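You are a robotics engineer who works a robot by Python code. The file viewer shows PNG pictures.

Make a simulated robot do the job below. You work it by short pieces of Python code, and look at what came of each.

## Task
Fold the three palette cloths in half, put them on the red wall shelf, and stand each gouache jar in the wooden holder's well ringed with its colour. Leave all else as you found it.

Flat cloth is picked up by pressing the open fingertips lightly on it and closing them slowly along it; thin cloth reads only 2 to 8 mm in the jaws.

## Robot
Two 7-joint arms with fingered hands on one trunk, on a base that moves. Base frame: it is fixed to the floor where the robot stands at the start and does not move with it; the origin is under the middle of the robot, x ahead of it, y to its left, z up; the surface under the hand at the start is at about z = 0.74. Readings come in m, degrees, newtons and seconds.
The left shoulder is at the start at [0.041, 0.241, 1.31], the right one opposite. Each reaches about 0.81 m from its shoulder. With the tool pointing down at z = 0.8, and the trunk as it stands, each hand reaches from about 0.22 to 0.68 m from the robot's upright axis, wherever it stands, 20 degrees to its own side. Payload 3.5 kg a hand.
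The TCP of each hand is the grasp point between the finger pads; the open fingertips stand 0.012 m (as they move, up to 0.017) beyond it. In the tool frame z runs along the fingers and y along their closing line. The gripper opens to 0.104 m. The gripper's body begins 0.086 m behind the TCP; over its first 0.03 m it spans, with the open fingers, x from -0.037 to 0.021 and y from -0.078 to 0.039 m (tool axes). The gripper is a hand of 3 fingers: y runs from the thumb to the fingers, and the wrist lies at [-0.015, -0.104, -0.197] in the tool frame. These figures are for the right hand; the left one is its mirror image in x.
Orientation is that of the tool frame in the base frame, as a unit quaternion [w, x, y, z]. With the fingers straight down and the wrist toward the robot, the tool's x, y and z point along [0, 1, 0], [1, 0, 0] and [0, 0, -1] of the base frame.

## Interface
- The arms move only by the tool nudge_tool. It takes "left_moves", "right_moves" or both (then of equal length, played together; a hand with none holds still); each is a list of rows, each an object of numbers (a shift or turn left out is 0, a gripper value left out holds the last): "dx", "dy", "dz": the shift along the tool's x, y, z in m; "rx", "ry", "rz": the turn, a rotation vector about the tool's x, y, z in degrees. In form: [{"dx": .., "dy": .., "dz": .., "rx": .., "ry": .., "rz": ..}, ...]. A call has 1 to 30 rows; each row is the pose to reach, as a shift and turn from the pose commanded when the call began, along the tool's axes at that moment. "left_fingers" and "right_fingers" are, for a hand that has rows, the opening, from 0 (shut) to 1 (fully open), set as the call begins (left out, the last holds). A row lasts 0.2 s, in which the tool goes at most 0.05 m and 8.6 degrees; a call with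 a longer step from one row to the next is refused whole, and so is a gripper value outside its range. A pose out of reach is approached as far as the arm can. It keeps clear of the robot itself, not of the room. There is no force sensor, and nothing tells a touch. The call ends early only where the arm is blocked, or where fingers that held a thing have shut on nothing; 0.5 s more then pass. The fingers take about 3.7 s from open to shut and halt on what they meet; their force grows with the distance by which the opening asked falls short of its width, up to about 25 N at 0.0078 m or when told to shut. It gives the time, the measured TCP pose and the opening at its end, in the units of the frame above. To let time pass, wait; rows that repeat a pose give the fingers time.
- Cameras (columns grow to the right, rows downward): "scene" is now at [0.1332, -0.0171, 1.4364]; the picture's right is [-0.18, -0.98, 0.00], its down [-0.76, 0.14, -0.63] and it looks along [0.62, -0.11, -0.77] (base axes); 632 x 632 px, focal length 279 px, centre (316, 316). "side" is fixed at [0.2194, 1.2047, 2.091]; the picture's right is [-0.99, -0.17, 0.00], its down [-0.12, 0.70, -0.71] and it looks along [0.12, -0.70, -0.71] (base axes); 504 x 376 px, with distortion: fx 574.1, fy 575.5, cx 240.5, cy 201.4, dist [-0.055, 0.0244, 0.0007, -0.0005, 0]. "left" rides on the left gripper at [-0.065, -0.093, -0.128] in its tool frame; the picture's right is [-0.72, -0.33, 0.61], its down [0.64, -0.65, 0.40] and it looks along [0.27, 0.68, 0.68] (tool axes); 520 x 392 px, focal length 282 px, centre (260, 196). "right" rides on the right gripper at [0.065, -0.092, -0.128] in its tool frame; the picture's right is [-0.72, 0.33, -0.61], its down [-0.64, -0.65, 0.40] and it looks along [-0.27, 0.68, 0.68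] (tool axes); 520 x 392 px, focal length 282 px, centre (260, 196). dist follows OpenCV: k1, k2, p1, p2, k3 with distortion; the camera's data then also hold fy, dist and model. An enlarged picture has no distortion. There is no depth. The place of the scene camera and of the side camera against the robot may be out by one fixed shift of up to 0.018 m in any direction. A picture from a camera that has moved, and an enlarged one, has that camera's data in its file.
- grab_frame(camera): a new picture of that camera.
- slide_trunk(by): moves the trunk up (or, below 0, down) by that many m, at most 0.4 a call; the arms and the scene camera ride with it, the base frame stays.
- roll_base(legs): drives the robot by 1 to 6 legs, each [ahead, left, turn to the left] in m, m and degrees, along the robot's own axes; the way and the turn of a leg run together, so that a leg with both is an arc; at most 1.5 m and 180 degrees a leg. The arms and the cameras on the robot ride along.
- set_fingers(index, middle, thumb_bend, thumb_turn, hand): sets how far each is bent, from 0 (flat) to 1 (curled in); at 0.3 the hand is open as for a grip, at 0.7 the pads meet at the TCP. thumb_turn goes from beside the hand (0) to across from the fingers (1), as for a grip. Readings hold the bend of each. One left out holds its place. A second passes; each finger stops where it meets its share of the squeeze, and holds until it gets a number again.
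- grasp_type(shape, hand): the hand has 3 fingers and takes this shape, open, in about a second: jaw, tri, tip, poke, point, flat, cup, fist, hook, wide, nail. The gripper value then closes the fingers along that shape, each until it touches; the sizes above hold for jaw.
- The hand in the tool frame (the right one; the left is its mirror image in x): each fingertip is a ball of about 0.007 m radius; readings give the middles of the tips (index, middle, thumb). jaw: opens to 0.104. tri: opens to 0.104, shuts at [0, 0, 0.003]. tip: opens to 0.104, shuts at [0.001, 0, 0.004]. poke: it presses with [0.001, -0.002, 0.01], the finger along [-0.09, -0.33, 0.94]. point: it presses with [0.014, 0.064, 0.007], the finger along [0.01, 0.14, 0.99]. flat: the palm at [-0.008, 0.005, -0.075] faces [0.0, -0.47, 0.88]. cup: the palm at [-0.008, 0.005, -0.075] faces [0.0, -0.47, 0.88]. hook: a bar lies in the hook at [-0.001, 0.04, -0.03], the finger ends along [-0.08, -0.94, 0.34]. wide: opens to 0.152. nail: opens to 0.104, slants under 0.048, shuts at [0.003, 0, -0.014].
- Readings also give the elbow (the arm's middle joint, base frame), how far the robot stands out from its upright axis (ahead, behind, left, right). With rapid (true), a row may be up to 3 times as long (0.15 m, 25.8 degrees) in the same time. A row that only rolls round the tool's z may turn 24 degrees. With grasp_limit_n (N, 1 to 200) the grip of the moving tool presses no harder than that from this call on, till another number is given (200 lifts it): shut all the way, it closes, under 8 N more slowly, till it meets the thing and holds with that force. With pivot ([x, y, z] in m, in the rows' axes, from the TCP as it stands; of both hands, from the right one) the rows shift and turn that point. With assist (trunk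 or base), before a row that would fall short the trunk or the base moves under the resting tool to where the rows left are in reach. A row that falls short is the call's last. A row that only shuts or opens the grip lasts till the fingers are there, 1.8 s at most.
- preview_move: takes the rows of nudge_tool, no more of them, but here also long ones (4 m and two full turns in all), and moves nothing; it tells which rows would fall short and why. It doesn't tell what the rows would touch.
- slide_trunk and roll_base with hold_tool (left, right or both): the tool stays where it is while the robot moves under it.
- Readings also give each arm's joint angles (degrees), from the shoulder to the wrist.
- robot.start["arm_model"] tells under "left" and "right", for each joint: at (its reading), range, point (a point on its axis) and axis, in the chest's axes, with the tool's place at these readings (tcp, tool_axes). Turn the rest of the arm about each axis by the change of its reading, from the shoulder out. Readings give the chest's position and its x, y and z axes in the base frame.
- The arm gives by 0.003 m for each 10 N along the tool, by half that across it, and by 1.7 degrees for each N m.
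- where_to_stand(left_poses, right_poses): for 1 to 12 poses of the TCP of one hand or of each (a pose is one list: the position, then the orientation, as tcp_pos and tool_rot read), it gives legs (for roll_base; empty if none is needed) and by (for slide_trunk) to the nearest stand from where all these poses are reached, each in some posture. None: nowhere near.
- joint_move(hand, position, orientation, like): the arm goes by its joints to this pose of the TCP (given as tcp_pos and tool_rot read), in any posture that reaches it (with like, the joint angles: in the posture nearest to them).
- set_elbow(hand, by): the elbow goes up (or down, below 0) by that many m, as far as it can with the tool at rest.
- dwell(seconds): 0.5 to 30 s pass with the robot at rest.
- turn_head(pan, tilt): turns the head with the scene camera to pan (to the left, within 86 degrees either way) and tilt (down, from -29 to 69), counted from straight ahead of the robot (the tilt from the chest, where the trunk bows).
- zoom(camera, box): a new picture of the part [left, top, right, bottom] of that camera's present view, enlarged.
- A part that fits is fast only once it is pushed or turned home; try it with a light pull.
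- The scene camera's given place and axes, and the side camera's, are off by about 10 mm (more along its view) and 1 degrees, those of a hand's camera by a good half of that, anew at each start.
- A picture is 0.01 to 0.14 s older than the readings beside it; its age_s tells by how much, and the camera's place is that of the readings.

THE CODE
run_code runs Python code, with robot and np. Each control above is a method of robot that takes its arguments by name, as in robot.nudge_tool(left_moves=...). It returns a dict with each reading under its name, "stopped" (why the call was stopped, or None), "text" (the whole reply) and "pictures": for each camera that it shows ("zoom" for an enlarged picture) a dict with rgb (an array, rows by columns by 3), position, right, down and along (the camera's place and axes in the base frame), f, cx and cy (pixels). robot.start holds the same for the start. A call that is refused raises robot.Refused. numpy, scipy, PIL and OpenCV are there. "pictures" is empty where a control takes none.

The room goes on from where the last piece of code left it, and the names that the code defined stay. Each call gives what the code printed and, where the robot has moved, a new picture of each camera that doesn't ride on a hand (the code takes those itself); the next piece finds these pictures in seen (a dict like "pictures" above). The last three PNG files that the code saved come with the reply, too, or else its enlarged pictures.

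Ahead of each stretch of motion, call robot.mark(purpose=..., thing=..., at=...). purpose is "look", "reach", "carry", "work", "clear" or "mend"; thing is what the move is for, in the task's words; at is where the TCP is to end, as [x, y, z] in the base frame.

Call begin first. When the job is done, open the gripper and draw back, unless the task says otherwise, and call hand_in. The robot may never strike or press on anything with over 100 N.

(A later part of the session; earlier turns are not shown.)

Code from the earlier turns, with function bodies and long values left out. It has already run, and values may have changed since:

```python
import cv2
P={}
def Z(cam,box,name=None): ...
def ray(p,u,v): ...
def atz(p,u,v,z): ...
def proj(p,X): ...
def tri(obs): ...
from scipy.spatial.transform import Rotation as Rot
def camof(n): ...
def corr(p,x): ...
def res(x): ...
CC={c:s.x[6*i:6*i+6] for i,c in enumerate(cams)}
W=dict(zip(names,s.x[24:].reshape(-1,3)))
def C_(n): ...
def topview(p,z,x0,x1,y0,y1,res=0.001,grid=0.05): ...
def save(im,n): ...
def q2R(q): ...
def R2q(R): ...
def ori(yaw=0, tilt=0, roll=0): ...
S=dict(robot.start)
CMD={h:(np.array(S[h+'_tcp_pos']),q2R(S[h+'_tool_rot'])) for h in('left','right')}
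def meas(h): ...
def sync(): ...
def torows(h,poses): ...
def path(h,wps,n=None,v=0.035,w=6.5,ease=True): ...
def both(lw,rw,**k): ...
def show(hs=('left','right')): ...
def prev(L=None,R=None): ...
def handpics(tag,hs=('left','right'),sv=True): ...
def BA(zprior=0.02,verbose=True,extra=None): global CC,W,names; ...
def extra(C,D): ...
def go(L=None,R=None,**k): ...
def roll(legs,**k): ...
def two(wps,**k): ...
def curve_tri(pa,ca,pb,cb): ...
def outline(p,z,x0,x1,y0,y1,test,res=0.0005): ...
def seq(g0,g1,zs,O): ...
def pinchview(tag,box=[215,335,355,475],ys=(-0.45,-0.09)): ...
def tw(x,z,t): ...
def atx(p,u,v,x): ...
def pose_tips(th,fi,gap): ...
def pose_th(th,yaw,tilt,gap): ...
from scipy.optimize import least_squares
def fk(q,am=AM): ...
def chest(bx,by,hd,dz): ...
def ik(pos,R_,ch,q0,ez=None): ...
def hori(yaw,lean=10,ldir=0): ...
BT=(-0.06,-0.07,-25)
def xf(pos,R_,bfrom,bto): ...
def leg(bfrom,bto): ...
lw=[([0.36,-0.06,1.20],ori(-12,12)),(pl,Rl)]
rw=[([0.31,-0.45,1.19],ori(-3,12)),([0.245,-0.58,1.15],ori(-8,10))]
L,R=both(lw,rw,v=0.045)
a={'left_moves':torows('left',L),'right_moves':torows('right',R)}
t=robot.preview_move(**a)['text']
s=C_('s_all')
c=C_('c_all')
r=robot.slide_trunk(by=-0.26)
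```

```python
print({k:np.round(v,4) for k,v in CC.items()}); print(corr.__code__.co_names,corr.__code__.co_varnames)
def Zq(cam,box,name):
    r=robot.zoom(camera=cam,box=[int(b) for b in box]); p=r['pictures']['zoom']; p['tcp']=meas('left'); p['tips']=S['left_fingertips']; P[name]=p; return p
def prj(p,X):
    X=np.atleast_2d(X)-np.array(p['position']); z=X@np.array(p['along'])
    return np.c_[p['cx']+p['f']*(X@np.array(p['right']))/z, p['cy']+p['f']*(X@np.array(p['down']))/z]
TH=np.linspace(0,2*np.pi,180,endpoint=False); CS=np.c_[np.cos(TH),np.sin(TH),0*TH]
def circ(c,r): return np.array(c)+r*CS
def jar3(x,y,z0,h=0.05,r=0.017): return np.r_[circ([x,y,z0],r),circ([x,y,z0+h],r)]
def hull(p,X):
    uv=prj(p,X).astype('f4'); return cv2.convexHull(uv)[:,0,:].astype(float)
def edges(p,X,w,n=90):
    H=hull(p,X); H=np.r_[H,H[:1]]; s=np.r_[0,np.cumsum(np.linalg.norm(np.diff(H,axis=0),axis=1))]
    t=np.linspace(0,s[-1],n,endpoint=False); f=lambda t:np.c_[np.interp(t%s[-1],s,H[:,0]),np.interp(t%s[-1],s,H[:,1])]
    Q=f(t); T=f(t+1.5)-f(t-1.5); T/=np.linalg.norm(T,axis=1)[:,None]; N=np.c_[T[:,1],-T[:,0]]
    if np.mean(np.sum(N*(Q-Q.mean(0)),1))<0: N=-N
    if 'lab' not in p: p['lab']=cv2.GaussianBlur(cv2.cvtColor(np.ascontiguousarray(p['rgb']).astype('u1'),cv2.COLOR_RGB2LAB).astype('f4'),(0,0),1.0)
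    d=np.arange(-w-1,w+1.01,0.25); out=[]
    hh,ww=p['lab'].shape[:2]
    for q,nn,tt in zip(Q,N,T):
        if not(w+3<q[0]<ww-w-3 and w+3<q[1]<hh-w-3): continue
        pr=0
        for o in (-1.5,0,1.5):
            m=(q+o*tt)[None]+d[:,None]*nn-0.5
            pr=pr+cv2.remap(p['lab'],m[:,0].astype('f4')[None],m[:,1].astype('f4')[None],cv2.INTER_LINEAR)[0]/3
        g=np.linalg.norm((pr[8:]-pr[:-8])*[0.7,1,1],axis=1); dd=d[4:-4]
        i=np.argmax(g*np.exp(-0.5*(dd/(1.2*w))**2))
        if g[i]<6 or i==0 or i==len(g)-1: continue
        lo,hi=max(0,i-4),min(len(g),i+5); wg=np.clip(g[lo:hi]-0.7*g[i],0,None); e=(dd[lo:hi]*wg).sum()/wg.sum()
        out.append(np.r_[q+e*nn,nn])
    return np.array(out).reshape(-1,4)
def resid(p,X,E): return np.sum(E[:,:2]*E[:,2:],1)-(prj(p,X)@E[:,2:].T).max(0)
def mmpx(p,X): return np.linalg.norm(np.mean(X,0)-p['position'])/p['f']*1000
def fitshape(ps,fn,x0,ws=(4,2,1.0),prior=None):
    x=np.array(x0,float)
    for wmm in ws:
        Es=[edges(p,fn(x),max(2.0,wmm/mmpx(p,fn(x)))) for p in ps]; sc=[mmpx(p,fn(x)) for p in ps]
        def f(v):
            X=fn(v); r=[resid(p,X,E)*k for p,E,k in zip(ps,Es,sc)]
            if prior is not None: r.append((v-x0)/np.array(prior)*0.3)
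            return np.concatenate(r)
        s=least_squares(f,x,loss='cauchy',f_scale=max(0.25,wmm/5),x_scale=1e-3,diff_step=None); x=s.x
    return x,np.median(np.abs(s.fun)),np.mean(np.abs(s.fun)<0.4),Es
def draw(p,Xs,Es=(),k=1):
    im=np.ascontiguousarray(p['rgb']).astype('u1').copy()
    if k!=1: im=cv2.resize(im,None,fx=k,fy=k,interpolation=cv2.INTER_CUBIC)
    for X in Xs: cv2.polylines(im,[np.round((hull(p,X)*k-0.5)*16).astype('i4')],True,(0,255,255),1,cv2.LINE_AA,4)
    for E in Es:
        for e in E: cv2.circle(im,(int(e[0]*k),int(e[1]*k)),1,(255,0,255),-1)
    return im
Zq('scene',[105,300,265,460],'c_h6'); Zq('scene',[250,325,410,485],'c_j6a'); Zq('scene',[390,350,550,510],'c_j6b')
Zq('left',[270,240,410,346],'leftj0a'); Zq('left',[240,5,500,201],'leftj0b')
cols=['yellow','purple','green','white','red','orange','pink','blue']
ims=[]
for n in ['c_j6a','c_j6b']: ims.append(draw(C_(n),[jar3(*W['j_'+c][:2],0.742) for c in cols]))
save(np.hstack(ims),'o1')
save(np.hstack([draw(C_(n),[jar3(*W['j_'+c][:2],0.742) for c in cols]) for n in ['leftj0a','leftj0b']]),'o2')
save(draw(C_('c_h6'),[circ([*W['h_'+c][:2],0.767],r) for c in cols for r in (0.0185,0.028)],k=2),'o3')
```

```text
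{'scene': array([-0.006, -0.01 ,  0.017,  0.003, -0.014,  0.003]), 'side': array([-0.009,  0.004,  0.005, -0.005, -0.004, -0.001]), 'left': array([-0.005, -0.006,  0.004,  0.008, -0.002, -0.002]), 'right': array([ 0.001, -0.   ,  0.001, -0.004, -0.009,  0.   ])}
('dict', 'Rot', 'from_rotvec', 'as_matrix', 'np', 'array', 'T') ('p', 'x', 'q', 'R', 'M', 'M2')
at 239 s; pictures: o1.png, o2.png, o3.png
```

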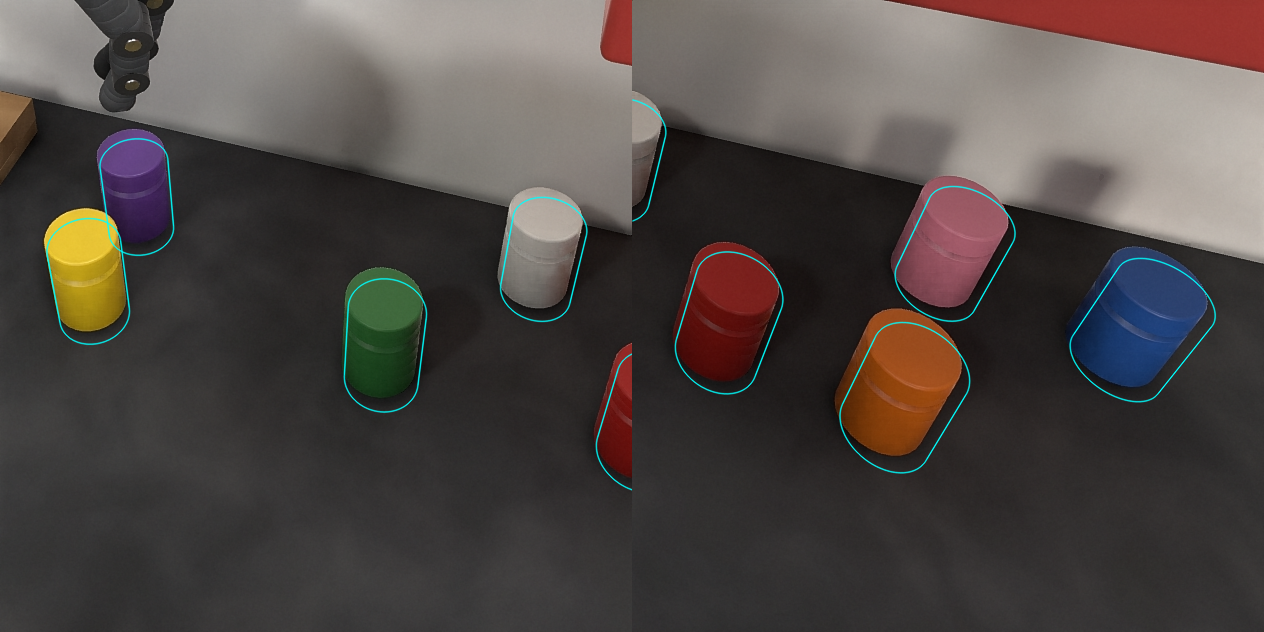

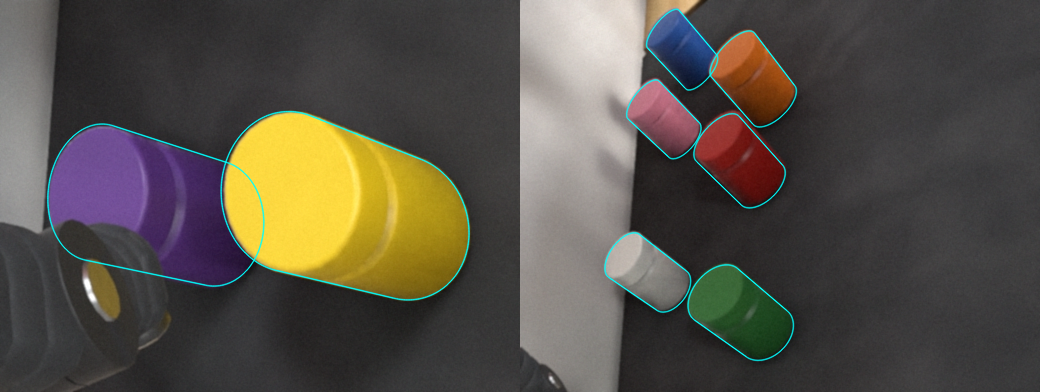

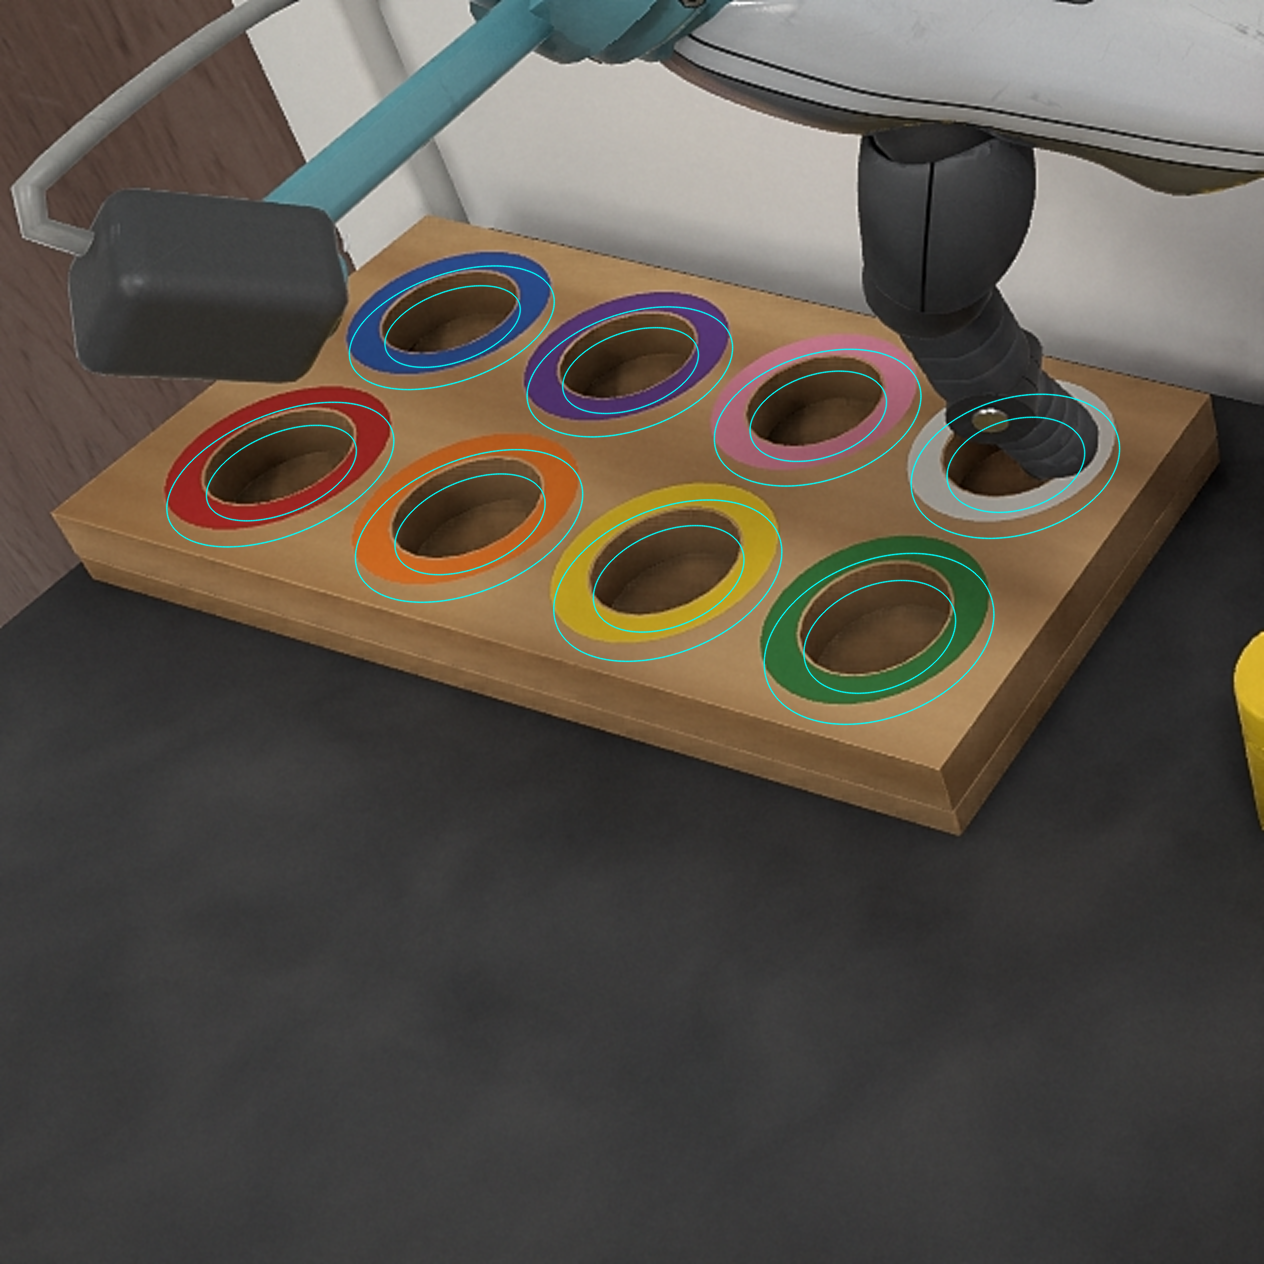

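```python
GRID={'green':(0,0),'yellow':(0,1),'orange':(0,2),'red':(0,3),'white':(1,0),'pink':(1,1),'purple':(1,2),'blue':(1,3)}
G={'cam_scene6':CC['scene'].copy(),'cam_left':CC['left'].copy(),'cam_side':CC['side'].copy(),'jar':np.array([0.742,0.05,0.017]),
   'hold':np.array([0.4934,0.2213,-0.0125,0.7675,0.0642,0.0283])}
for c in cols: G[c]=W['j_'+c][:2].copy()
G0={k:v.copy() for k,v in G.items()}
SG={'cam_scene6':[0.01]*6,'cam_left':[0.004]*6,'cam_side':[0.005]*6,'jar':[0.002,0.002,0.001],'hold':[0.01,0.01,0.02,0.004,0.002,0.002]}
def wellc(c,G=G):
    h=G['hold']; i,j=GRID[c]; ca,sa=np.cos(h[2]),np.sin(h[2])
    return np.array([h[0]+h[4]*(i*ca-j*sa),h[1]+h[4]*(i*sa+j*ca),h[3]])
def shape(o,G=G):
    if o[0]=='J': return jar3(*G[o[1]],*G['jar'])
    return circ(wellc(o[1],G),G['hold'][5])
def camG(n,G=G):
    k='cam_left' if n.startswith('left') else 'cam_side' if n.startswith('s_') else 'cam_scene6'
    p=P[n]; q=corr({kk:p[kk] for kk in ('position','right','down','along','f','cx','cy','rgb')},G[k])
    if 'lab' in p: q['lab']=p['lab']
    return q
def getE(n,o,wmm,G=G):
    q=camG(n,G); X=shape(o,G); k=mmpx(q,X); E=edges(q,X,max(2.0,wmm/k),n=60); P[n]['lab']=q.get('lab',None)
    if P[n]['lab'] is None: del P[n]['lab']
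    return E,k
def joint(OBS,ws,free=None):
    keys=[k for k in G if free is None or k in free]
    for wmm in ws:
        D=[(n,o)+getE(n,o,wmm) for n,os in OBS.items() for o in os]; D=[d for d in D if len(d[2])>8]
        def unp(v):
            g=dict(G); i=0
            for k in keys: g[k]=v[i:i+len(G[k])]; i+=len(G[k])
            return g
        def f(v):
            g=unp(v); cs={n:camG(n,g) for n in OBS}; sh={}
            r=[]
            for n,o,E,k in D:
                if o not in sh: sh[o]=shape(o,g)
                r.append(resid(cs[n],sh[o],E)*k*min(1,0.35/k))
            for k in keys:
                if k in SG: r.append((g[k]-G0[k])/np.array(SG[k])*0.5)
            return np.concatenate(r)
        s=least_squares(f,np.concatenate([G[k] for k in keys]),loss='cauchy',f_scale=max(0.3,wmm/4),x_scale=1e-3,max_nfev=15)
        G.update({k:v.copy() for k,v in unp(s.x).items()})
    for n in OBS:
        rr=np.concatenate([resid(camG(n),shape(o),E)*k for nn,o,E,k in D if nn==n]+[np.zeros(1)]); print(n,len(rr),'med mm',np.round(np.median(np.abs(rr)),2))
J=lambda *c:[('J',x) for x in c]; H=lambda *c:[('H',x) for x in c]
# coarse scene correction from hand-picked points first
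pts=[('c_j6a',83,236,[*G['yellow'],0.792]),('c_j6a',385,299,[*G['green'],0.792]),('c_j6a',545,214,[*G['white'],0.792]),('c_j6b',1158-632,284,[*G['blue'],0.792]),('c_j6b',912-632,348,[*G['orange'],0.792]),
     ('c_h6',876/2,617/2,wellc('green')),('c_h6',278/2,457/2,wellc('red')),('c_h6',450/2,312/2,wellc('blue'))]
def f(v):
    g=dict(G); g['cam_scene6']=v
    return np.concatenate([prj(camG(n,g),X)[0]-[u,w] for n,u,w,X in pts]+[(v-CC['scene'])/0.01])
G['cam_scene6']=least_squares(f,G['cam_scene6']).x; G0['cam_scene6']=G['cam_scene6'].copy(); print(G['cam_scene6'],f(G['cam_scene6']))
OBS={'c_j6a':J('yellow','purple','green','white'),'c_j6b':J('red','orange','pink','blue'),'c_h6':H(*cols),'leftj0a':J('yellow','purple'),'leftj0b':J(*cols[2:]),
     'left29z':H(*cols),'left30z':H(*cols),'left21z':J(*cols),'left13z':J(*cols)}
import time; t0=time.time()
joint(OBS,(3,1.5,1.0))
print(time.time()-t0)
np.set_printoptions(precision=4)
for k,v in G.items(): print(k,v,'d',v-G0[k])
save(np.hstack([draw(camG(n),[shape(o) for o in OBS[n]]) for n in ['c_j6a','c_h6']]),'o1')
save(np.vstack([np.hstack([draw(camG(n),[shape(o) for o in OBS[n]]) for n in ns]) for ns in (['left29z','left30z'],['left21z','left13z'])]),'o2')
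```

```text
[-0.006 -0.004  0.015  0.006 -0.011  0.003] [-1.176  0.746 -1.21   0.373  0.403  0.899 -1.337 -1.912  2.232  1.103  0.259 -0.257  0.654 -0.81   0.148 -0.284 -0.015  0.603 -0.26   0.362  0.274
 -0.056]
c_j6a 236 med mm 0.07
c_j6b 240 med mm 0.08
c_h6 470 med mm 0.05
leftj0a 100 med mm 0.03
leftj0b 357 med mm 0.17
left29z 394 med mm 0.11
left30z 481 med mm 0.19
left21z 185 med mm 0.13
left13z 301 med mm 0.2
3.354454755783081
cam_scene6 [-0.0065 -0.0057  0.0176  0.0012 -0.0119  0.0043] d [-0.0007 -0.0016  0.003  -0.0053 -0.0006  0.0014]
cam_left [-0.006  -0.004   0.0053  0.0086  0.0021 -0.0007] d [-0.0006  0.002   0.0018  0.0009  0.0042  0.0013]
cam_side [-0.0089  0.0042  0.0052 -0.0054 -0.004  -0.0005] d [0. 0. 0. 0. 0. 0.]
jar [0.743  0.0483 0.017 ] d [ 0.001  -0.0017 -0.    ]
hold [ 0.4936  0.2224 -0.0134  0.766   0.0641  0.0278] d [ 0.0002  0.0011 -0.0009 -0.0015 -0.0001 -0.0005]
yellow [0.4908 0.0984] d [-0.0001  0.0014]
purple [0.5471 0.0972] d [0.0001 0.0017]
green [ 0.4977 -0.0434] d [0.0002 0.0013]
white [ 0.5666 -0.1061] d [-0.0004  0.0015]
red [ 0.4926 -0.1576] d [-0.0011  0.0012]
orange [ 0.4807 -0.2234] d [0.     0.0023]
pink [ 0.5568 -0.2511] d [-0.0008  0.002 ]
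blue [ 0.5399 -0.3203] d [-0.0008  0.002 ]
at 239 s; pictures: o1.png, o2.png
```

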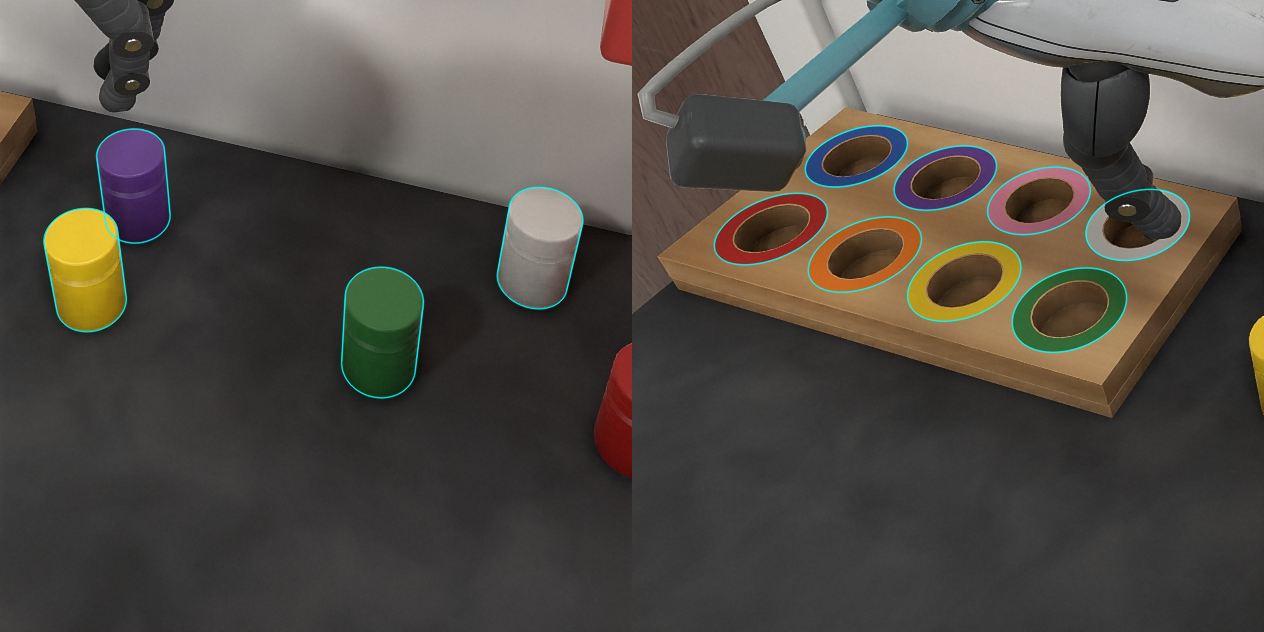

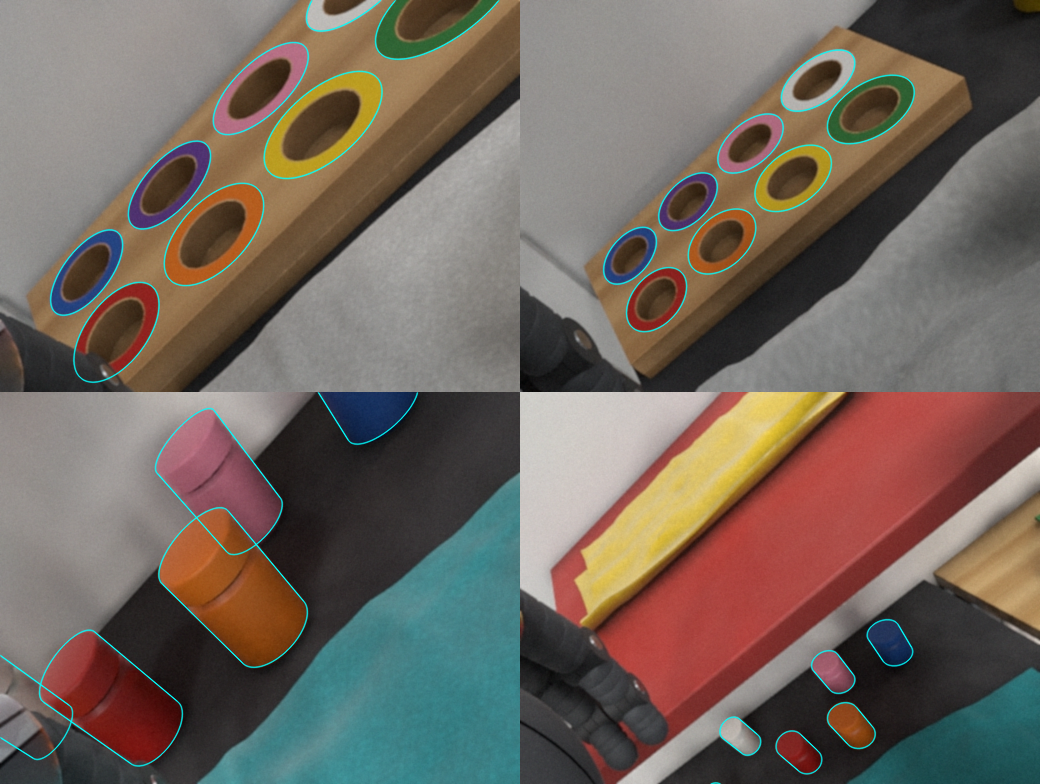

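```python
OFF=np.array([0.0027,0.0008,0.004]); ZG=0.784
def gpose(c,yaw,dz=0):
    R_=hori(yaw); return (np.array([G[c][0],G[c][1],ZG+dz])-R_.apply(OFF),R_)
def tipsb():
    p,R_=meas('left'); return p+R_.apply(np.array(S['left_fingertips']))
def sph(p,c,r=0.007):
    d=np.array(c)-p['position']; d/=np.linalg.norm(d); a=np.cross(d,[0,0,1]); a/=np.linalg.norm(a); b=np.cross(d,a)
    return c+r*(np.cos(TH)[:,None]*a+np.sin(TH)[:,None]*b)
def lookat(cam,X,name,half,asp=None):
    p=robot.grab_frame(camera=cam)['pictures'][cam]; P[name]=p; u,v=prj(camG(name),X)[0]
    hh,ww=p['rgb'].shape[:2]; hv=half*hh/ww
    u=np.clip(u,half,ww-half); v=np.clip(v,hv,hh-hv)
    return Zq(cam,[round(u-half),round(v-hv),round(u+half),round(v+hv)],name)
robot.mark(purpose='reach',thing='yellow gouache jar',at=[0.491,0.098,0.785])
Lw=[gpose('yellow',-58,0.05),gpose('yellow',-58,0.022),gpose('yellow',-58)]
L=path('left',Lw,n=8); pr,Rr0=CMD['right']; R=path('right',[(pr+[0.0,0,0.07],Rr0)],n=8)
prev(L,R)
go(L,R)
lookat('left',[*G['yellow'],0.775],'leftp_yellow',90); lookat('scene',[*G['yellow'],0.775],'c_p_yellow',50)
def ov(names,extra,k=(1.6,1)):
    ims=[]
    for n in names:
        q=camG(n); im=draw(q,extra+[sph(q,t) for t in tipsb()]); ims.append(cv2.resize(im,(int(im.shape[1]*632/im.shape[0]),632),interpolation=cv2.INTER_CUBIC))
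    return np.hstack(ims)
save(ov(['leftp_yellow','c_p_yellow'],[shape(('J','yellow'))]),'o1'); print(tipsb())
```

```text
every row is in reach
left fingertips at the last pose, as now bent (base frame): [[0.499, 0.067, 0.785], [0.514, 0.075, 0.788], [0.471, 0.124, 0.781]]
right fingertips at the last pose, as now bent (base frame): [[0.265, -0.516, 0.881], [0.256, -0.531, 0.882], [0.215, -0.492, 0.884]]
t 241.5 stopped None base [-0.0601, -0.071, -25.0] chest [0.0327, -0.1148, 1.0524]
left [0.4873 0.0969 0.787 ] err [-0.0001 -0.0007 -0.0005] [ 0.13  0.01 -0.07] gap 0.0472 bend [0.51, 0.51, 0.52, 1.0] 
   tips [[-0.0063, 0.031, 0.0047], [0.0112, 0.0319, 0.004], [0.0002, -0.0311, 0.0033]] elbow [0.25, 0.374, 1.114] q [50.5, 108.5, -61.8, 132.5, 69.5, -18.2, 5.8]
right [ 0.239  -0.5068  0.8857] err [ 0.0002  0.0003 -0.0007] [-0.06  0.1   0.  ] gap 0.0408 bend [0.55, 0.55, 0.54, 1.0] 
   tips [[0.0052, 0.0273, 0.0039], [-0.0109, 0.0276, 0.0043], [0.0002, -0.0277, 0.0029]] elbow [-0.047, -0.639, 0.991] q [74.7, 66.4, -44.5, 143.5, 59.3, -101.0, 70.0]
[[0.499  0.0673 0.7842]
 [0.514  0.0757 0.7876]
 [0.4718 0.1234 0.781 ]]
at 241 s; pictures: scene, side, o1.png
```

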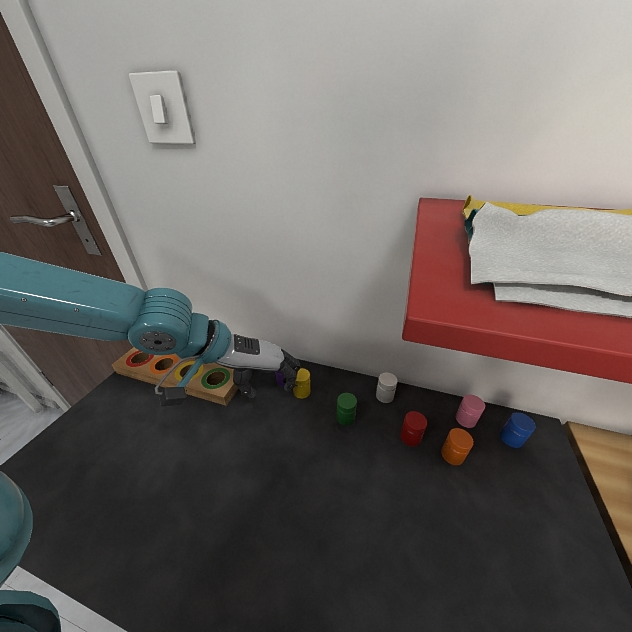

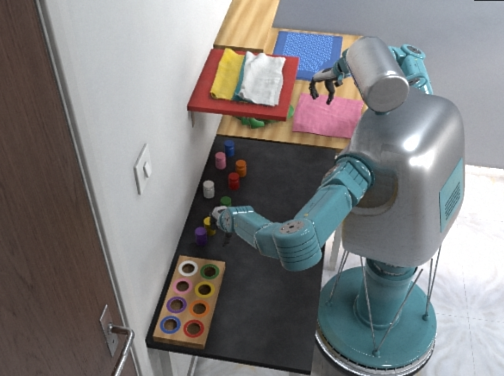

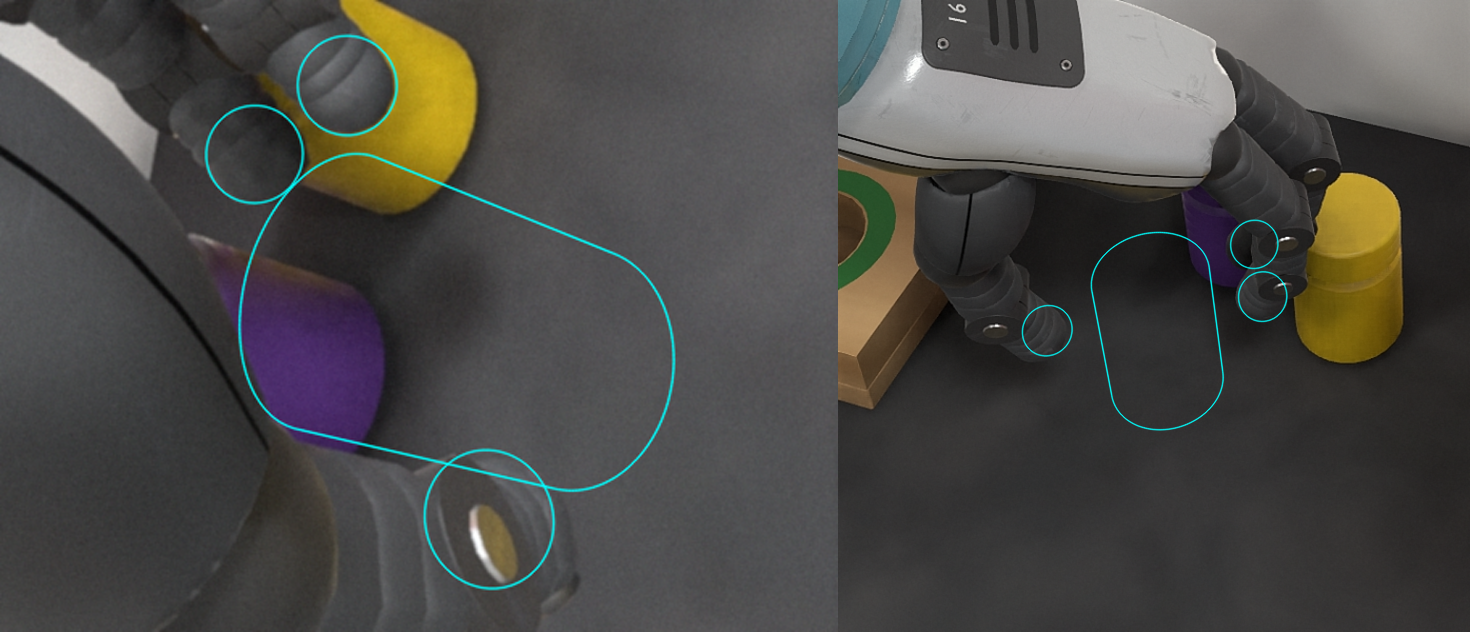

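```python
for p_,R_ in L: print(p_, R_.as_rotvec(degrees=True))
q0=np.array([59.3,119.5,-50.0,136.1,104.1,-29.9,-14.3]); q1=np.array(S['left_joint angles'])
cp,cR=np.array(S['chest position']),np.array(S['chest axes']).T
for u in np.linspace(0,1,5): print(u,cp+cR@fk(q0+(q1-q0)*u)[0])
print(S['text'])
q=camG('c_p_yellow'); print(atz(q,1351-838,210,0.7915), atz(q,1349-838,325,0.743))
lookat('side',[0.52,0.07,0.77],'s_p_yellow',42)
lookat('scene',[0.535,0.07,0.77],'c_p_yellow2',40)
```

```text
[0.4789 0.099  0.886 ] [169.9109  48.6083  14.8952]
[0.4828 0.0984 0.8719] [169.8728  48.6305  14.8831]
[0.486  0.0979 0.8558] [169.83    48.6555  14.8694]
[0.4874 0.0977 0.8397] [169.7872  48.6806  14.8558]
[0.4874 0.0976 0.8234] [169.7813  48.684   14.8539]
[0.4874 0.0976 0.8071] [169.7813  48.684   14.8539]
[0.4874 0.0976 0.7926] [169.7813  48.684   14.8539]
[0.4874 0.0976 0.7875] [169.7813  48.684   14.8539]
0.0 [0.4775 0.0996 0.8911]
0.25 [0.4861 0.1017 0.8658]
0.5 [0.4908 0.1019 0.8399]
0.75 [0.4914 0.1002 0.8136]
1.0 [0.4875 0.0966 0.7871]
time_s: 241.5
left_tcp_pos: [0.4873, 0.0969, 0.787]
left_tool_rot: [0.023, 0.958, 0.274, 0.084]
left_finger_gap: 0.0472
left_shape: jaw
left_bend: [0.51, 0.51, 0.52, 1.0]
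left_fingertips: [[-0.0063, 0.031, 0.0047], [0.0112, 0.0319, 0.004], [0.0002, -0.0311, 0.0033]]
left_joint angles: [50.5, 108.5, -61.8, 132.5, 69.5, -18.2, 5.8]
left_elbow: [0.25, 0.374, 1.114]
right_tcp_pos: [0.239, -0.5068, 0.8857]
right_tool_rot: [-0.003, 0.874, 0.485, -0.016]
right_finger_gap: 0.0408
right_shape: jaw
right_bend: [0.55, 0.55, 0.54, 1.0]
right_fingertips: [[0.0052, 0.0273, 0.0039], [-0.0109, 0.0276, 0.0043], [0.0002, -0.0277, 0.0029]]
right_joint angles: [74.7, 66.4, -44.5, 143.5, 59.3, -101.0, 70.0]
right_elbow: [-0.047, -0.639, 0.991]
left joints allow a turn about the tool's z of: [0.0, 0.0]
right joints allow a turn about the tool's z of: [90.0, -240.0]
trunk travel left (down, up): [-0.146, 0.608]
robot x, y, heading: [-0.0601, -0.071, -25.0]
stands out: [0.52, 0.24, 0.6, 0.58]
chest position: [0.0327, -0.1148, 1.0524]
chest axes: [[0.8696, -0.4052, -0.2822], [0.4224, 0.9064, 0.0], [0.2558, -0.1192, 0.9594]]
head pan, tilt: [42.0, 36.0]
[0.5318 0.0513 0.7915] [0.5273 0.0525 0.743 ]
at 241 s; pictures: 457_zoom.png, 459_zoom.png
```

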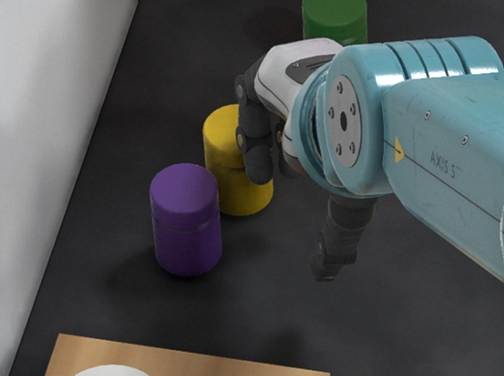

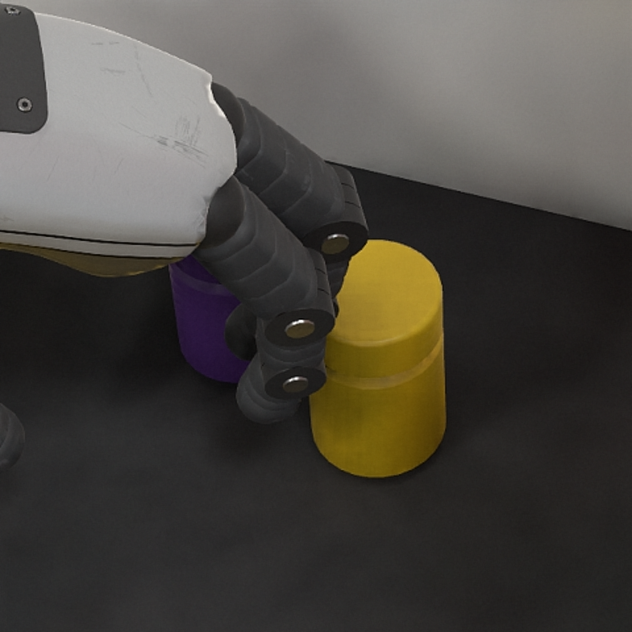

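```python
robot.mark(purpose='mend',thing='yellow gouache jar',at=[0.48,0.105,0.85])
p0,R0=CMD['left']
go(path('left',[(p0+[-0.005,0.008,0.015],R0)],n=3),None)
print(S["left joints allow a turn about the tool's z of"])
```

```text
t 242.4 stopped None base [-0.0601, -0.071, -25.0] chest [0.0326, -0.1149, 1.0524]
left [0.4826 0.1053 0.8018] err [ 0.0002 -0.0003 -0.0007] [ 0.13  0.01 -0.07] gap 0.0472 bend [0.51, 0.51, 0.52, 1.0] 
   tips [[-0.0063, 0.031, 0.0047], [0.0112, 0.0319, 0.004], [0.0002, -0.0311, 0.0033]] elbow [0.239, 0.372, 1.134] q [48.8, 112.8, -59.7, 133.6, 77.7, -16.2, -0.6]
[0.0, 0.0]
at 242 s; pictures: scene, side
```

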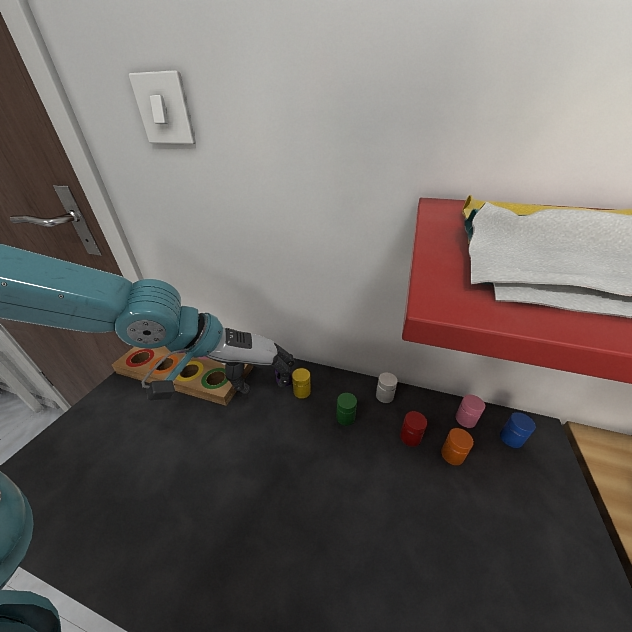

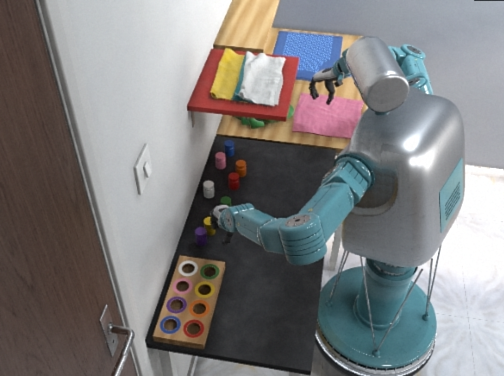

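```python
p0,R0=CMD['left']
go(path('left',[(p0+[0.0,0.0,0.06],R0)],n=6),None)
ch=(np.array(S['chest position']),np.array(S['chest axes']).T)
for dxy in ([0,0,0],[-0.06,0.03,0]):
  ch2=(ch[0]+dxy,ch[1]); print(dxy)
  for n,pp in [('jy',[0.53,0.052,0.787]),('jp',[*G['purple'],0.787]),('jg',[*G['green'],0.787]),('jred',[*G['red'],0.787]),('jblue',[*G['blue'],0.787]),('hg',[*wellc('green')[:2],0.81]),('hg^',[*wellc('green')[:2],0.86]),('hblue',[*wellc('blue')[:2],0.81]),('hred',[*wellc('red')[:2],0.81])]:
    q,e,pts_,axs=ik(pp,hori(-58),ch2,np.array([30,60,-30,100,70,-50,0.]),ez=0.95)
    print(n,np.round(q),round(e,4),'elb',np.round(pts_[3],3))
```

```text
t 243.8 stopped None base [-0.0601, -0.071, -25.0] chest [0.0327, -0.1148, 1.0523]
left [0.4821 0.1054 0.8619] err [-0.0003 -0.0002 -0.0006] [ 0.13  0.01 -0.07] gap 0.0472 bend [0.51, 0.51, 0.52, 1.0] 
   tips [[-0.0063, 0.031, 0.0047], [0.0112, 0.0319, 0.004], [0.0002, -0.0311, 0.0033]] elbow [0.211, 0.37, 1.159] q [53.1, 119.2, -52.4, 135.0, 101.0, -22.8, -15.4]
[0, 0, 0]
jy [ 147.   96. -144.  126.   69.  -39.    3.] 0.0001 elb [0.284 0.366 1.021]
jp [ 136.  100. -131.  120.   82.  -40.  -15.] 0.0007 elb [0.262 0.375 1.015]
jg [ 41.  70. -34. 133.  49. -60.  21.] 0.0 elb [0.333 0.318 0.95 ]
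jred [ 76.  52. -70. 126.  40. -68.  38.] 0.0 elb [0.411 0.218 0.949]
jblue [ 85.  21. -75.  90.  41. -65.  34.] 0.0 elb [0.436 0.054 0.949]
hg [-40.  54.  65. 117.  96. -64. -45.] 0.0 elb [0.149 0.382 0.949]
hg^ [-36.  56.  72. 118.  98. -73. -40.] 0.0 elb [0.163 0.382 0.949]
hblue [ -7.  66.  57.  59.  95. -90. -83.] 0.0 elb [0.25  0.365 0.949]
hred [-32.  58.  73.  74. 104. -87. -80.] 0.0 elb [0.177 0.381 0.949]
[-0.06, 0.03, 0]
jy [ 35.  70. -20. 113.  69. -54.  -7.] 0.0 elb [0.265 0.354 0.95 ]
jp [ 25.  71.  -7. 107.  77. -54. -19.] 0.0 elb [0.25  0.364 0.95 ]
jg [ 61.  63. -50. 119.  53. -58.  16.] 0.0 elb [0.312 0.309 0.949]
jred [ 79.  45. -69. 110.  45. -63.  29.] 0.0 elb [0.365 0.213 0.949]
jblue [ 85.  12. -67.  67.  43. -59.  18.] 0.0 elb [0.365 0.037 0.949]
hg [-25.  64.  50. 109.  92. -63. -40.] 0.0 elb [0.155 0.405 0.949]
hg^ [-18.  65.  54. 110.  92. -72. -36.] 0.0 elb [0.169 0.401 0.949]
hblue [ 26.  67.  34.  49.  84. -91. -83.] 0.0 elb [0.249 0.366 0.951]
hred [-18.  64.  60.  70. 100. -84. -77.] 0.0 elb [0.167 0.402 0.949]
at 244 s; pictures: scene, side
```

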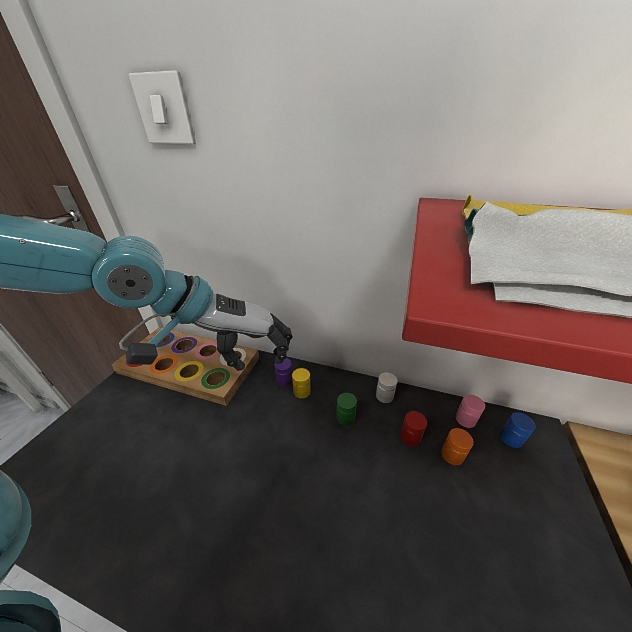

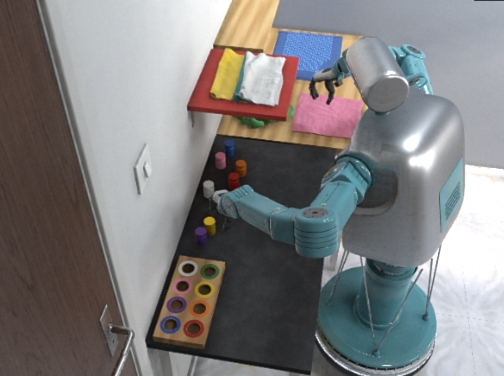

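```python
bnow=S['robot x, y, heading']
def chest_at(b):
    p_,R_=xf(np.array(S['chest position']),Rot.from_matrix(np.array(S['chest axes']).T),S['robot x, y, heading'],b); return p_,R_.as_matrix()
np.set_printoptions(precision=3)
TG=[('jy',[0.53,0.052,0.787]),('jp',[*G['purple'],0.787]),('jw',[*G['white'],0.787]),('jred',[*G['red'],0.787]),('jor',[*G['orange'],0.787]),('jblue',[*G['blue'],0.787]),('hg',[*wellc('green')[:2],0.80]),('hg^',[*wellc('green')[:2],0.86]),('hblue',[*wellc('blue')[:2],0.80]),('hred',[*wellc('red')[:2],0.80])]
for b in [(-0.072,-0.095,-10),(-0.05,-0.11,-2)]:
  print(b)
  for n,pp in TG:
    q,e,pts_,axs=ik(pp,hori(-58),chest_at(b),np.array([50,45,-40,100,60,-60,0.]),ez=0.92)
    print(n,np.round(q),round(e,4),'elb',pts_[3])
def track(poses,ch,q):
    q=np.array(q,float)
    for p_,R_ in poses:
        q2,e,pts_,_=ik(p_,R_,ch,q); print(np.round(q2),'step',np.round(np.abs(q2-q).max()),'elb',pts_[3]); q=q2
    return q
b=(-0.072,-0.095,-10)
p1,R1=xf(*CMD['left'],bnow,b); old=CMD['left']; CMD['left']=(p1,R1); Lx=path('left',[([0.50,0.04,0.87],hori(-58))],n=8); CMD['left']=old
track(Lx,chest_at(b),S['left_joint angles']);
```

```text
(-0.072, -0.095, -10)
jy [ 54.  57. -38. 112.  67. -60. -11.] 0.0 elb [0.256 0.339 0.92 ]
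jp [ 50.  59. -30. 106.  74. -61. -22.] 0.0 elb [0.244 0.348 0.92 ]
jw [ 75.  33. -59.  97.  53. -62.   4.] 0.0 elb [0.345 0.223 0.92 ]
jred [ 76.  30. -68. 110.  43. -67.  23.] 0.0 elb [0.351 0.206 0.92 ]
jor [ 79.  19. -71. 103.  39. -70.  28.] 0.0 elb [0.364 0.145 0.92 ]
jblue [ 79.  -5. -61.  68.  35. -65.  10.] 0.0 elb [0.348 0.025 0.92 ]
hg [ 12.  64.  15. 108.  88. -68. -42.] 0.0 elb [0.155 0.388 0.92 ]
hg^ [ 22.  63.  18. 109.  88. -80. -37.] 0.0 elb [0.176 0.382 0.92 ]
hblue [ 58.  54.  15.  45.  68. -97. -87.] 0.0001 elb [0.265 0.342 0.939]
hred [ 26.  62.  27.  67.  88. -92. -78.] 0.0 elb [0.182 0.379 0.92 ]
(-0.05, -0.11, -2)
jy [ 64.  50. -49. 110.  67. -60. -12.] 0.0 elb [0.255 0.338 0.92 ]
jp [ 61.  52. -43. 104.  73. -61. -22.] 0.0 elb [0.243 0.347 0.92 ]
jw [ 77.  25. -64.  94.  54. -62.   2.] 0.0 elb [0.339 0.219 0.92 ]
jred [ 79.  22. -72. 107.  44. -67.  21.] 0.0 elb [0.344 0.204 0.92 ]
jor [ 80.  10. -74. 100.  40. -69.  26.] 0.0 elb [0.355 0.143 0.92 ]
jblue [ 77. -14. -61.  63.  34. -64.   7.] 0.0 elb [0.333 0.018 0.92 ]
hg [ 32.  63.  -8. 107.  87. -68. -41.] 0.0 elb [0.155 0.39  0.92 ]
hg^ [ 40.  60.  -3. 108.  87. -80. -36.] 0.0 elb [0.176 0.384 0.92 ]
hblue [  69.   43.   17.   43.   53. -101.  -90.] 0.0 elb [0.276 0.329 0.938]
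hred [ 42.  59.   9.  66.  88. -92. -78.] 0.0 elb [0.181 0.382 0.92 ]
[ 52. 118. -50. 135.  99. -24. -13.] step 3.0 elb [0.084 0.403 1.155]
[ 49. 112. -43. 135.  92. -29.  -5.] step 7.0 elb [0.107 0.409 1.136]
[ 48. 102. -37. 133.  86. -37.  -0.] step 9.0 elb [0.136 0.415 1.1  ]
[ 51.  91. -33. 132.  82. -48.   1.] step 12.0 elb [0.168 0.413 1.05 ]
[ 56.  80. -34. 129.  78. -58.   1.] step 11.0 elb [0.203 0.399 1.008]
[ 61.  71. -37. 126.  75. -64.   1.] step 9.0 elb [0.235 0.378 0.981]
[ 65.  64. -39. 123.  73. -68.  -0.] step 7.0 elb [0.261 0.357 0.966]
[ 67.  62. -40. 121.  73. -69.  -1.] step 2.0 elb [0.269 0.349 0.962]
at 244 s; pictures: none, as the robot has not moved
```

```python
robot.mark(purpose='mend',thing='yellow gouache jar',at=[0.41,0.21,0.86])
R=path('right',[([0.13,-0.61,0.88],ori(-55,0))],n=6)
t=robot.preview_move(right_moves=torows('right',R))['text']; print(t)
assert 'every row' in t
go(None,R,quiet=True)
roll([leg(S['robot x, y, heading'],(-0.072,-0.095,-10))])
r=robot.set_elbow(hand='left',by=-0.2); S.update(r); print(r['text'][:200]); show(('left',)); sync()
r=robot.turn_head(pan=24,tilt=36); S.update(r)
print(S["left joints allow a turn about the tool's z of"])
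```

```text
right hand would fall short: row 2, 3, 4, 5, 6 (row 2: joint 4 at its end (1 is at the shoulder); short by 0.031 m and 5.0 degrees; the last pose is in reach with the trunk moved by 0.05 m; with assist the robot looks for a place from which the rows are in reach)
right fingertips at the last pose, as now bent (base frame): [[0.15, -0.629, 0.876], [0.136, -0.638, 0.876], [0.114, -0.587, 0.877]]
Traceback (most recent call last):
  File "code119", line 4, in <module>
    assert 'every row' in t
           ^^^^^^^^^^^^^^^^
AssertionError
at 244 s; pictures: scene, side
```

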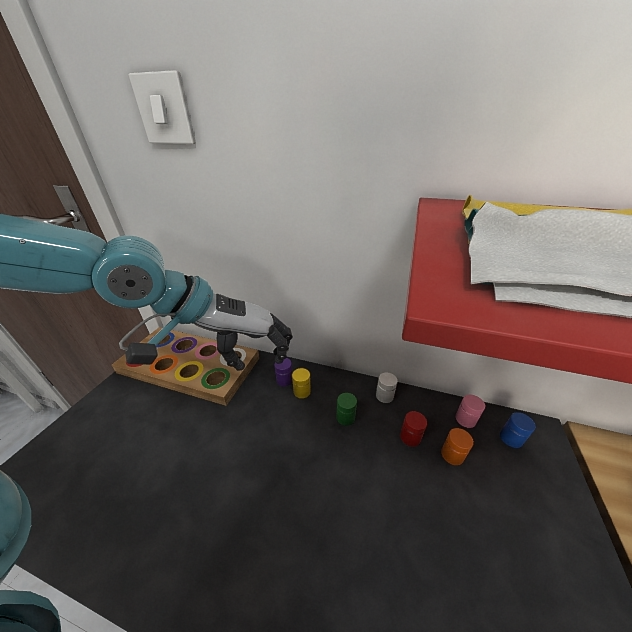

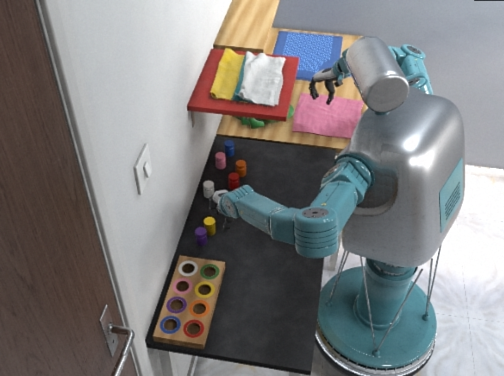

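```python
R=path('right',[([0.17,-0.66,0.885],ori(-50,0))],n=6)
t=robot.preview_move(right_moves=torows('right',R))['text']; print(t)
assert 'every row' in t
go(None,R,quiet=True)
roll([leg(S['robot x, y, heading'],(-0.072,-0.095,-10))])
r=robot.set_elbow(hand='left',by=-0.2); S.update(r); print(r['text'][:200]); show(('left',)); sync()
r=robot.turn_head(pan=24,tilt=36); S.update(r)
print(S["left joints allow a turn about the tool's z of"])
```

```text
every row is in reach
right fingertips at the last pose, as now bent (base frame): [[0.192, -0.677, 0.881], [0.179, -0.688, 0.881], [0.152, -0.638, 0.882]]
t 246.9 stopped None base [-0.0736, -0.0935, -10.3] chest [0.0287, -0.1131, 1.0523]
left [0.407 0.214 0.862] err [0. 0. 0.] [0. 0. 0.] gap 0.0472 bend [0.51, 0.51, 0.52, 1.0] 
   tips [[-0.0063, 0.031, 0.0047], [0.0112, 0.0319, 0.004], [0.0002, -0.0311, 0.0033]] elbow [0.078, 0.402, 1.159] q [53.1, 119.1, -52.4, 135.0, 101.0, -22.8, -15.4]
right [ 0.301 -0.605  0.885] err [0. 0. 0.] [0. 0. 0.] gap 0.0408 bend [0.55, 0.55, 0.54, 1.0] 
   tips [[0.0052, 0.0273, 0.0039], [-0.0109, 0.0276, 0.0043], [0.0002, -0.0277, 0.0029]] elbow [-0.058, -0.647, 1.084] q [63.5, 99.9, -43.1, 132.2, 64.4, -71.7, 65.7]
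time_s: 249.6
left_tcp_pos: [0.4072, 0.2144, 0.8613]
left_tool_rot: [0.013, 0.915, 0.395, 0.086]
left_finger_gap: 0.0472
left_shape: jaw
left_bend: [0.51, 0.51, 0.52, 1.0]
left_fingertips: [[-0.0063, 
t 249.6 stopped None base [-0.0736, -0.0936, -10.3] chest [0.0289, -0.113, 1.0523]
left [0.407 0.214 0.861] err [ 0. -0. -0.] [-0.15  0.06 -0.01] gap 0.0472 bend [0.51, 0.51, 0.52, 1.0] 
   tips [[-0.0063, 0.031, 0.0047], [0.0112, 0.0319, 0.004], [0.0002, -0.0311, 0.0033]] elbow [0.072, 0.411, 0.962] q [149.4, 115.6, -120.6, 135.0, 84.2, -65.6, -12.7]
[200.0, 0.0]
at 251 s; pictures: scene, side
```

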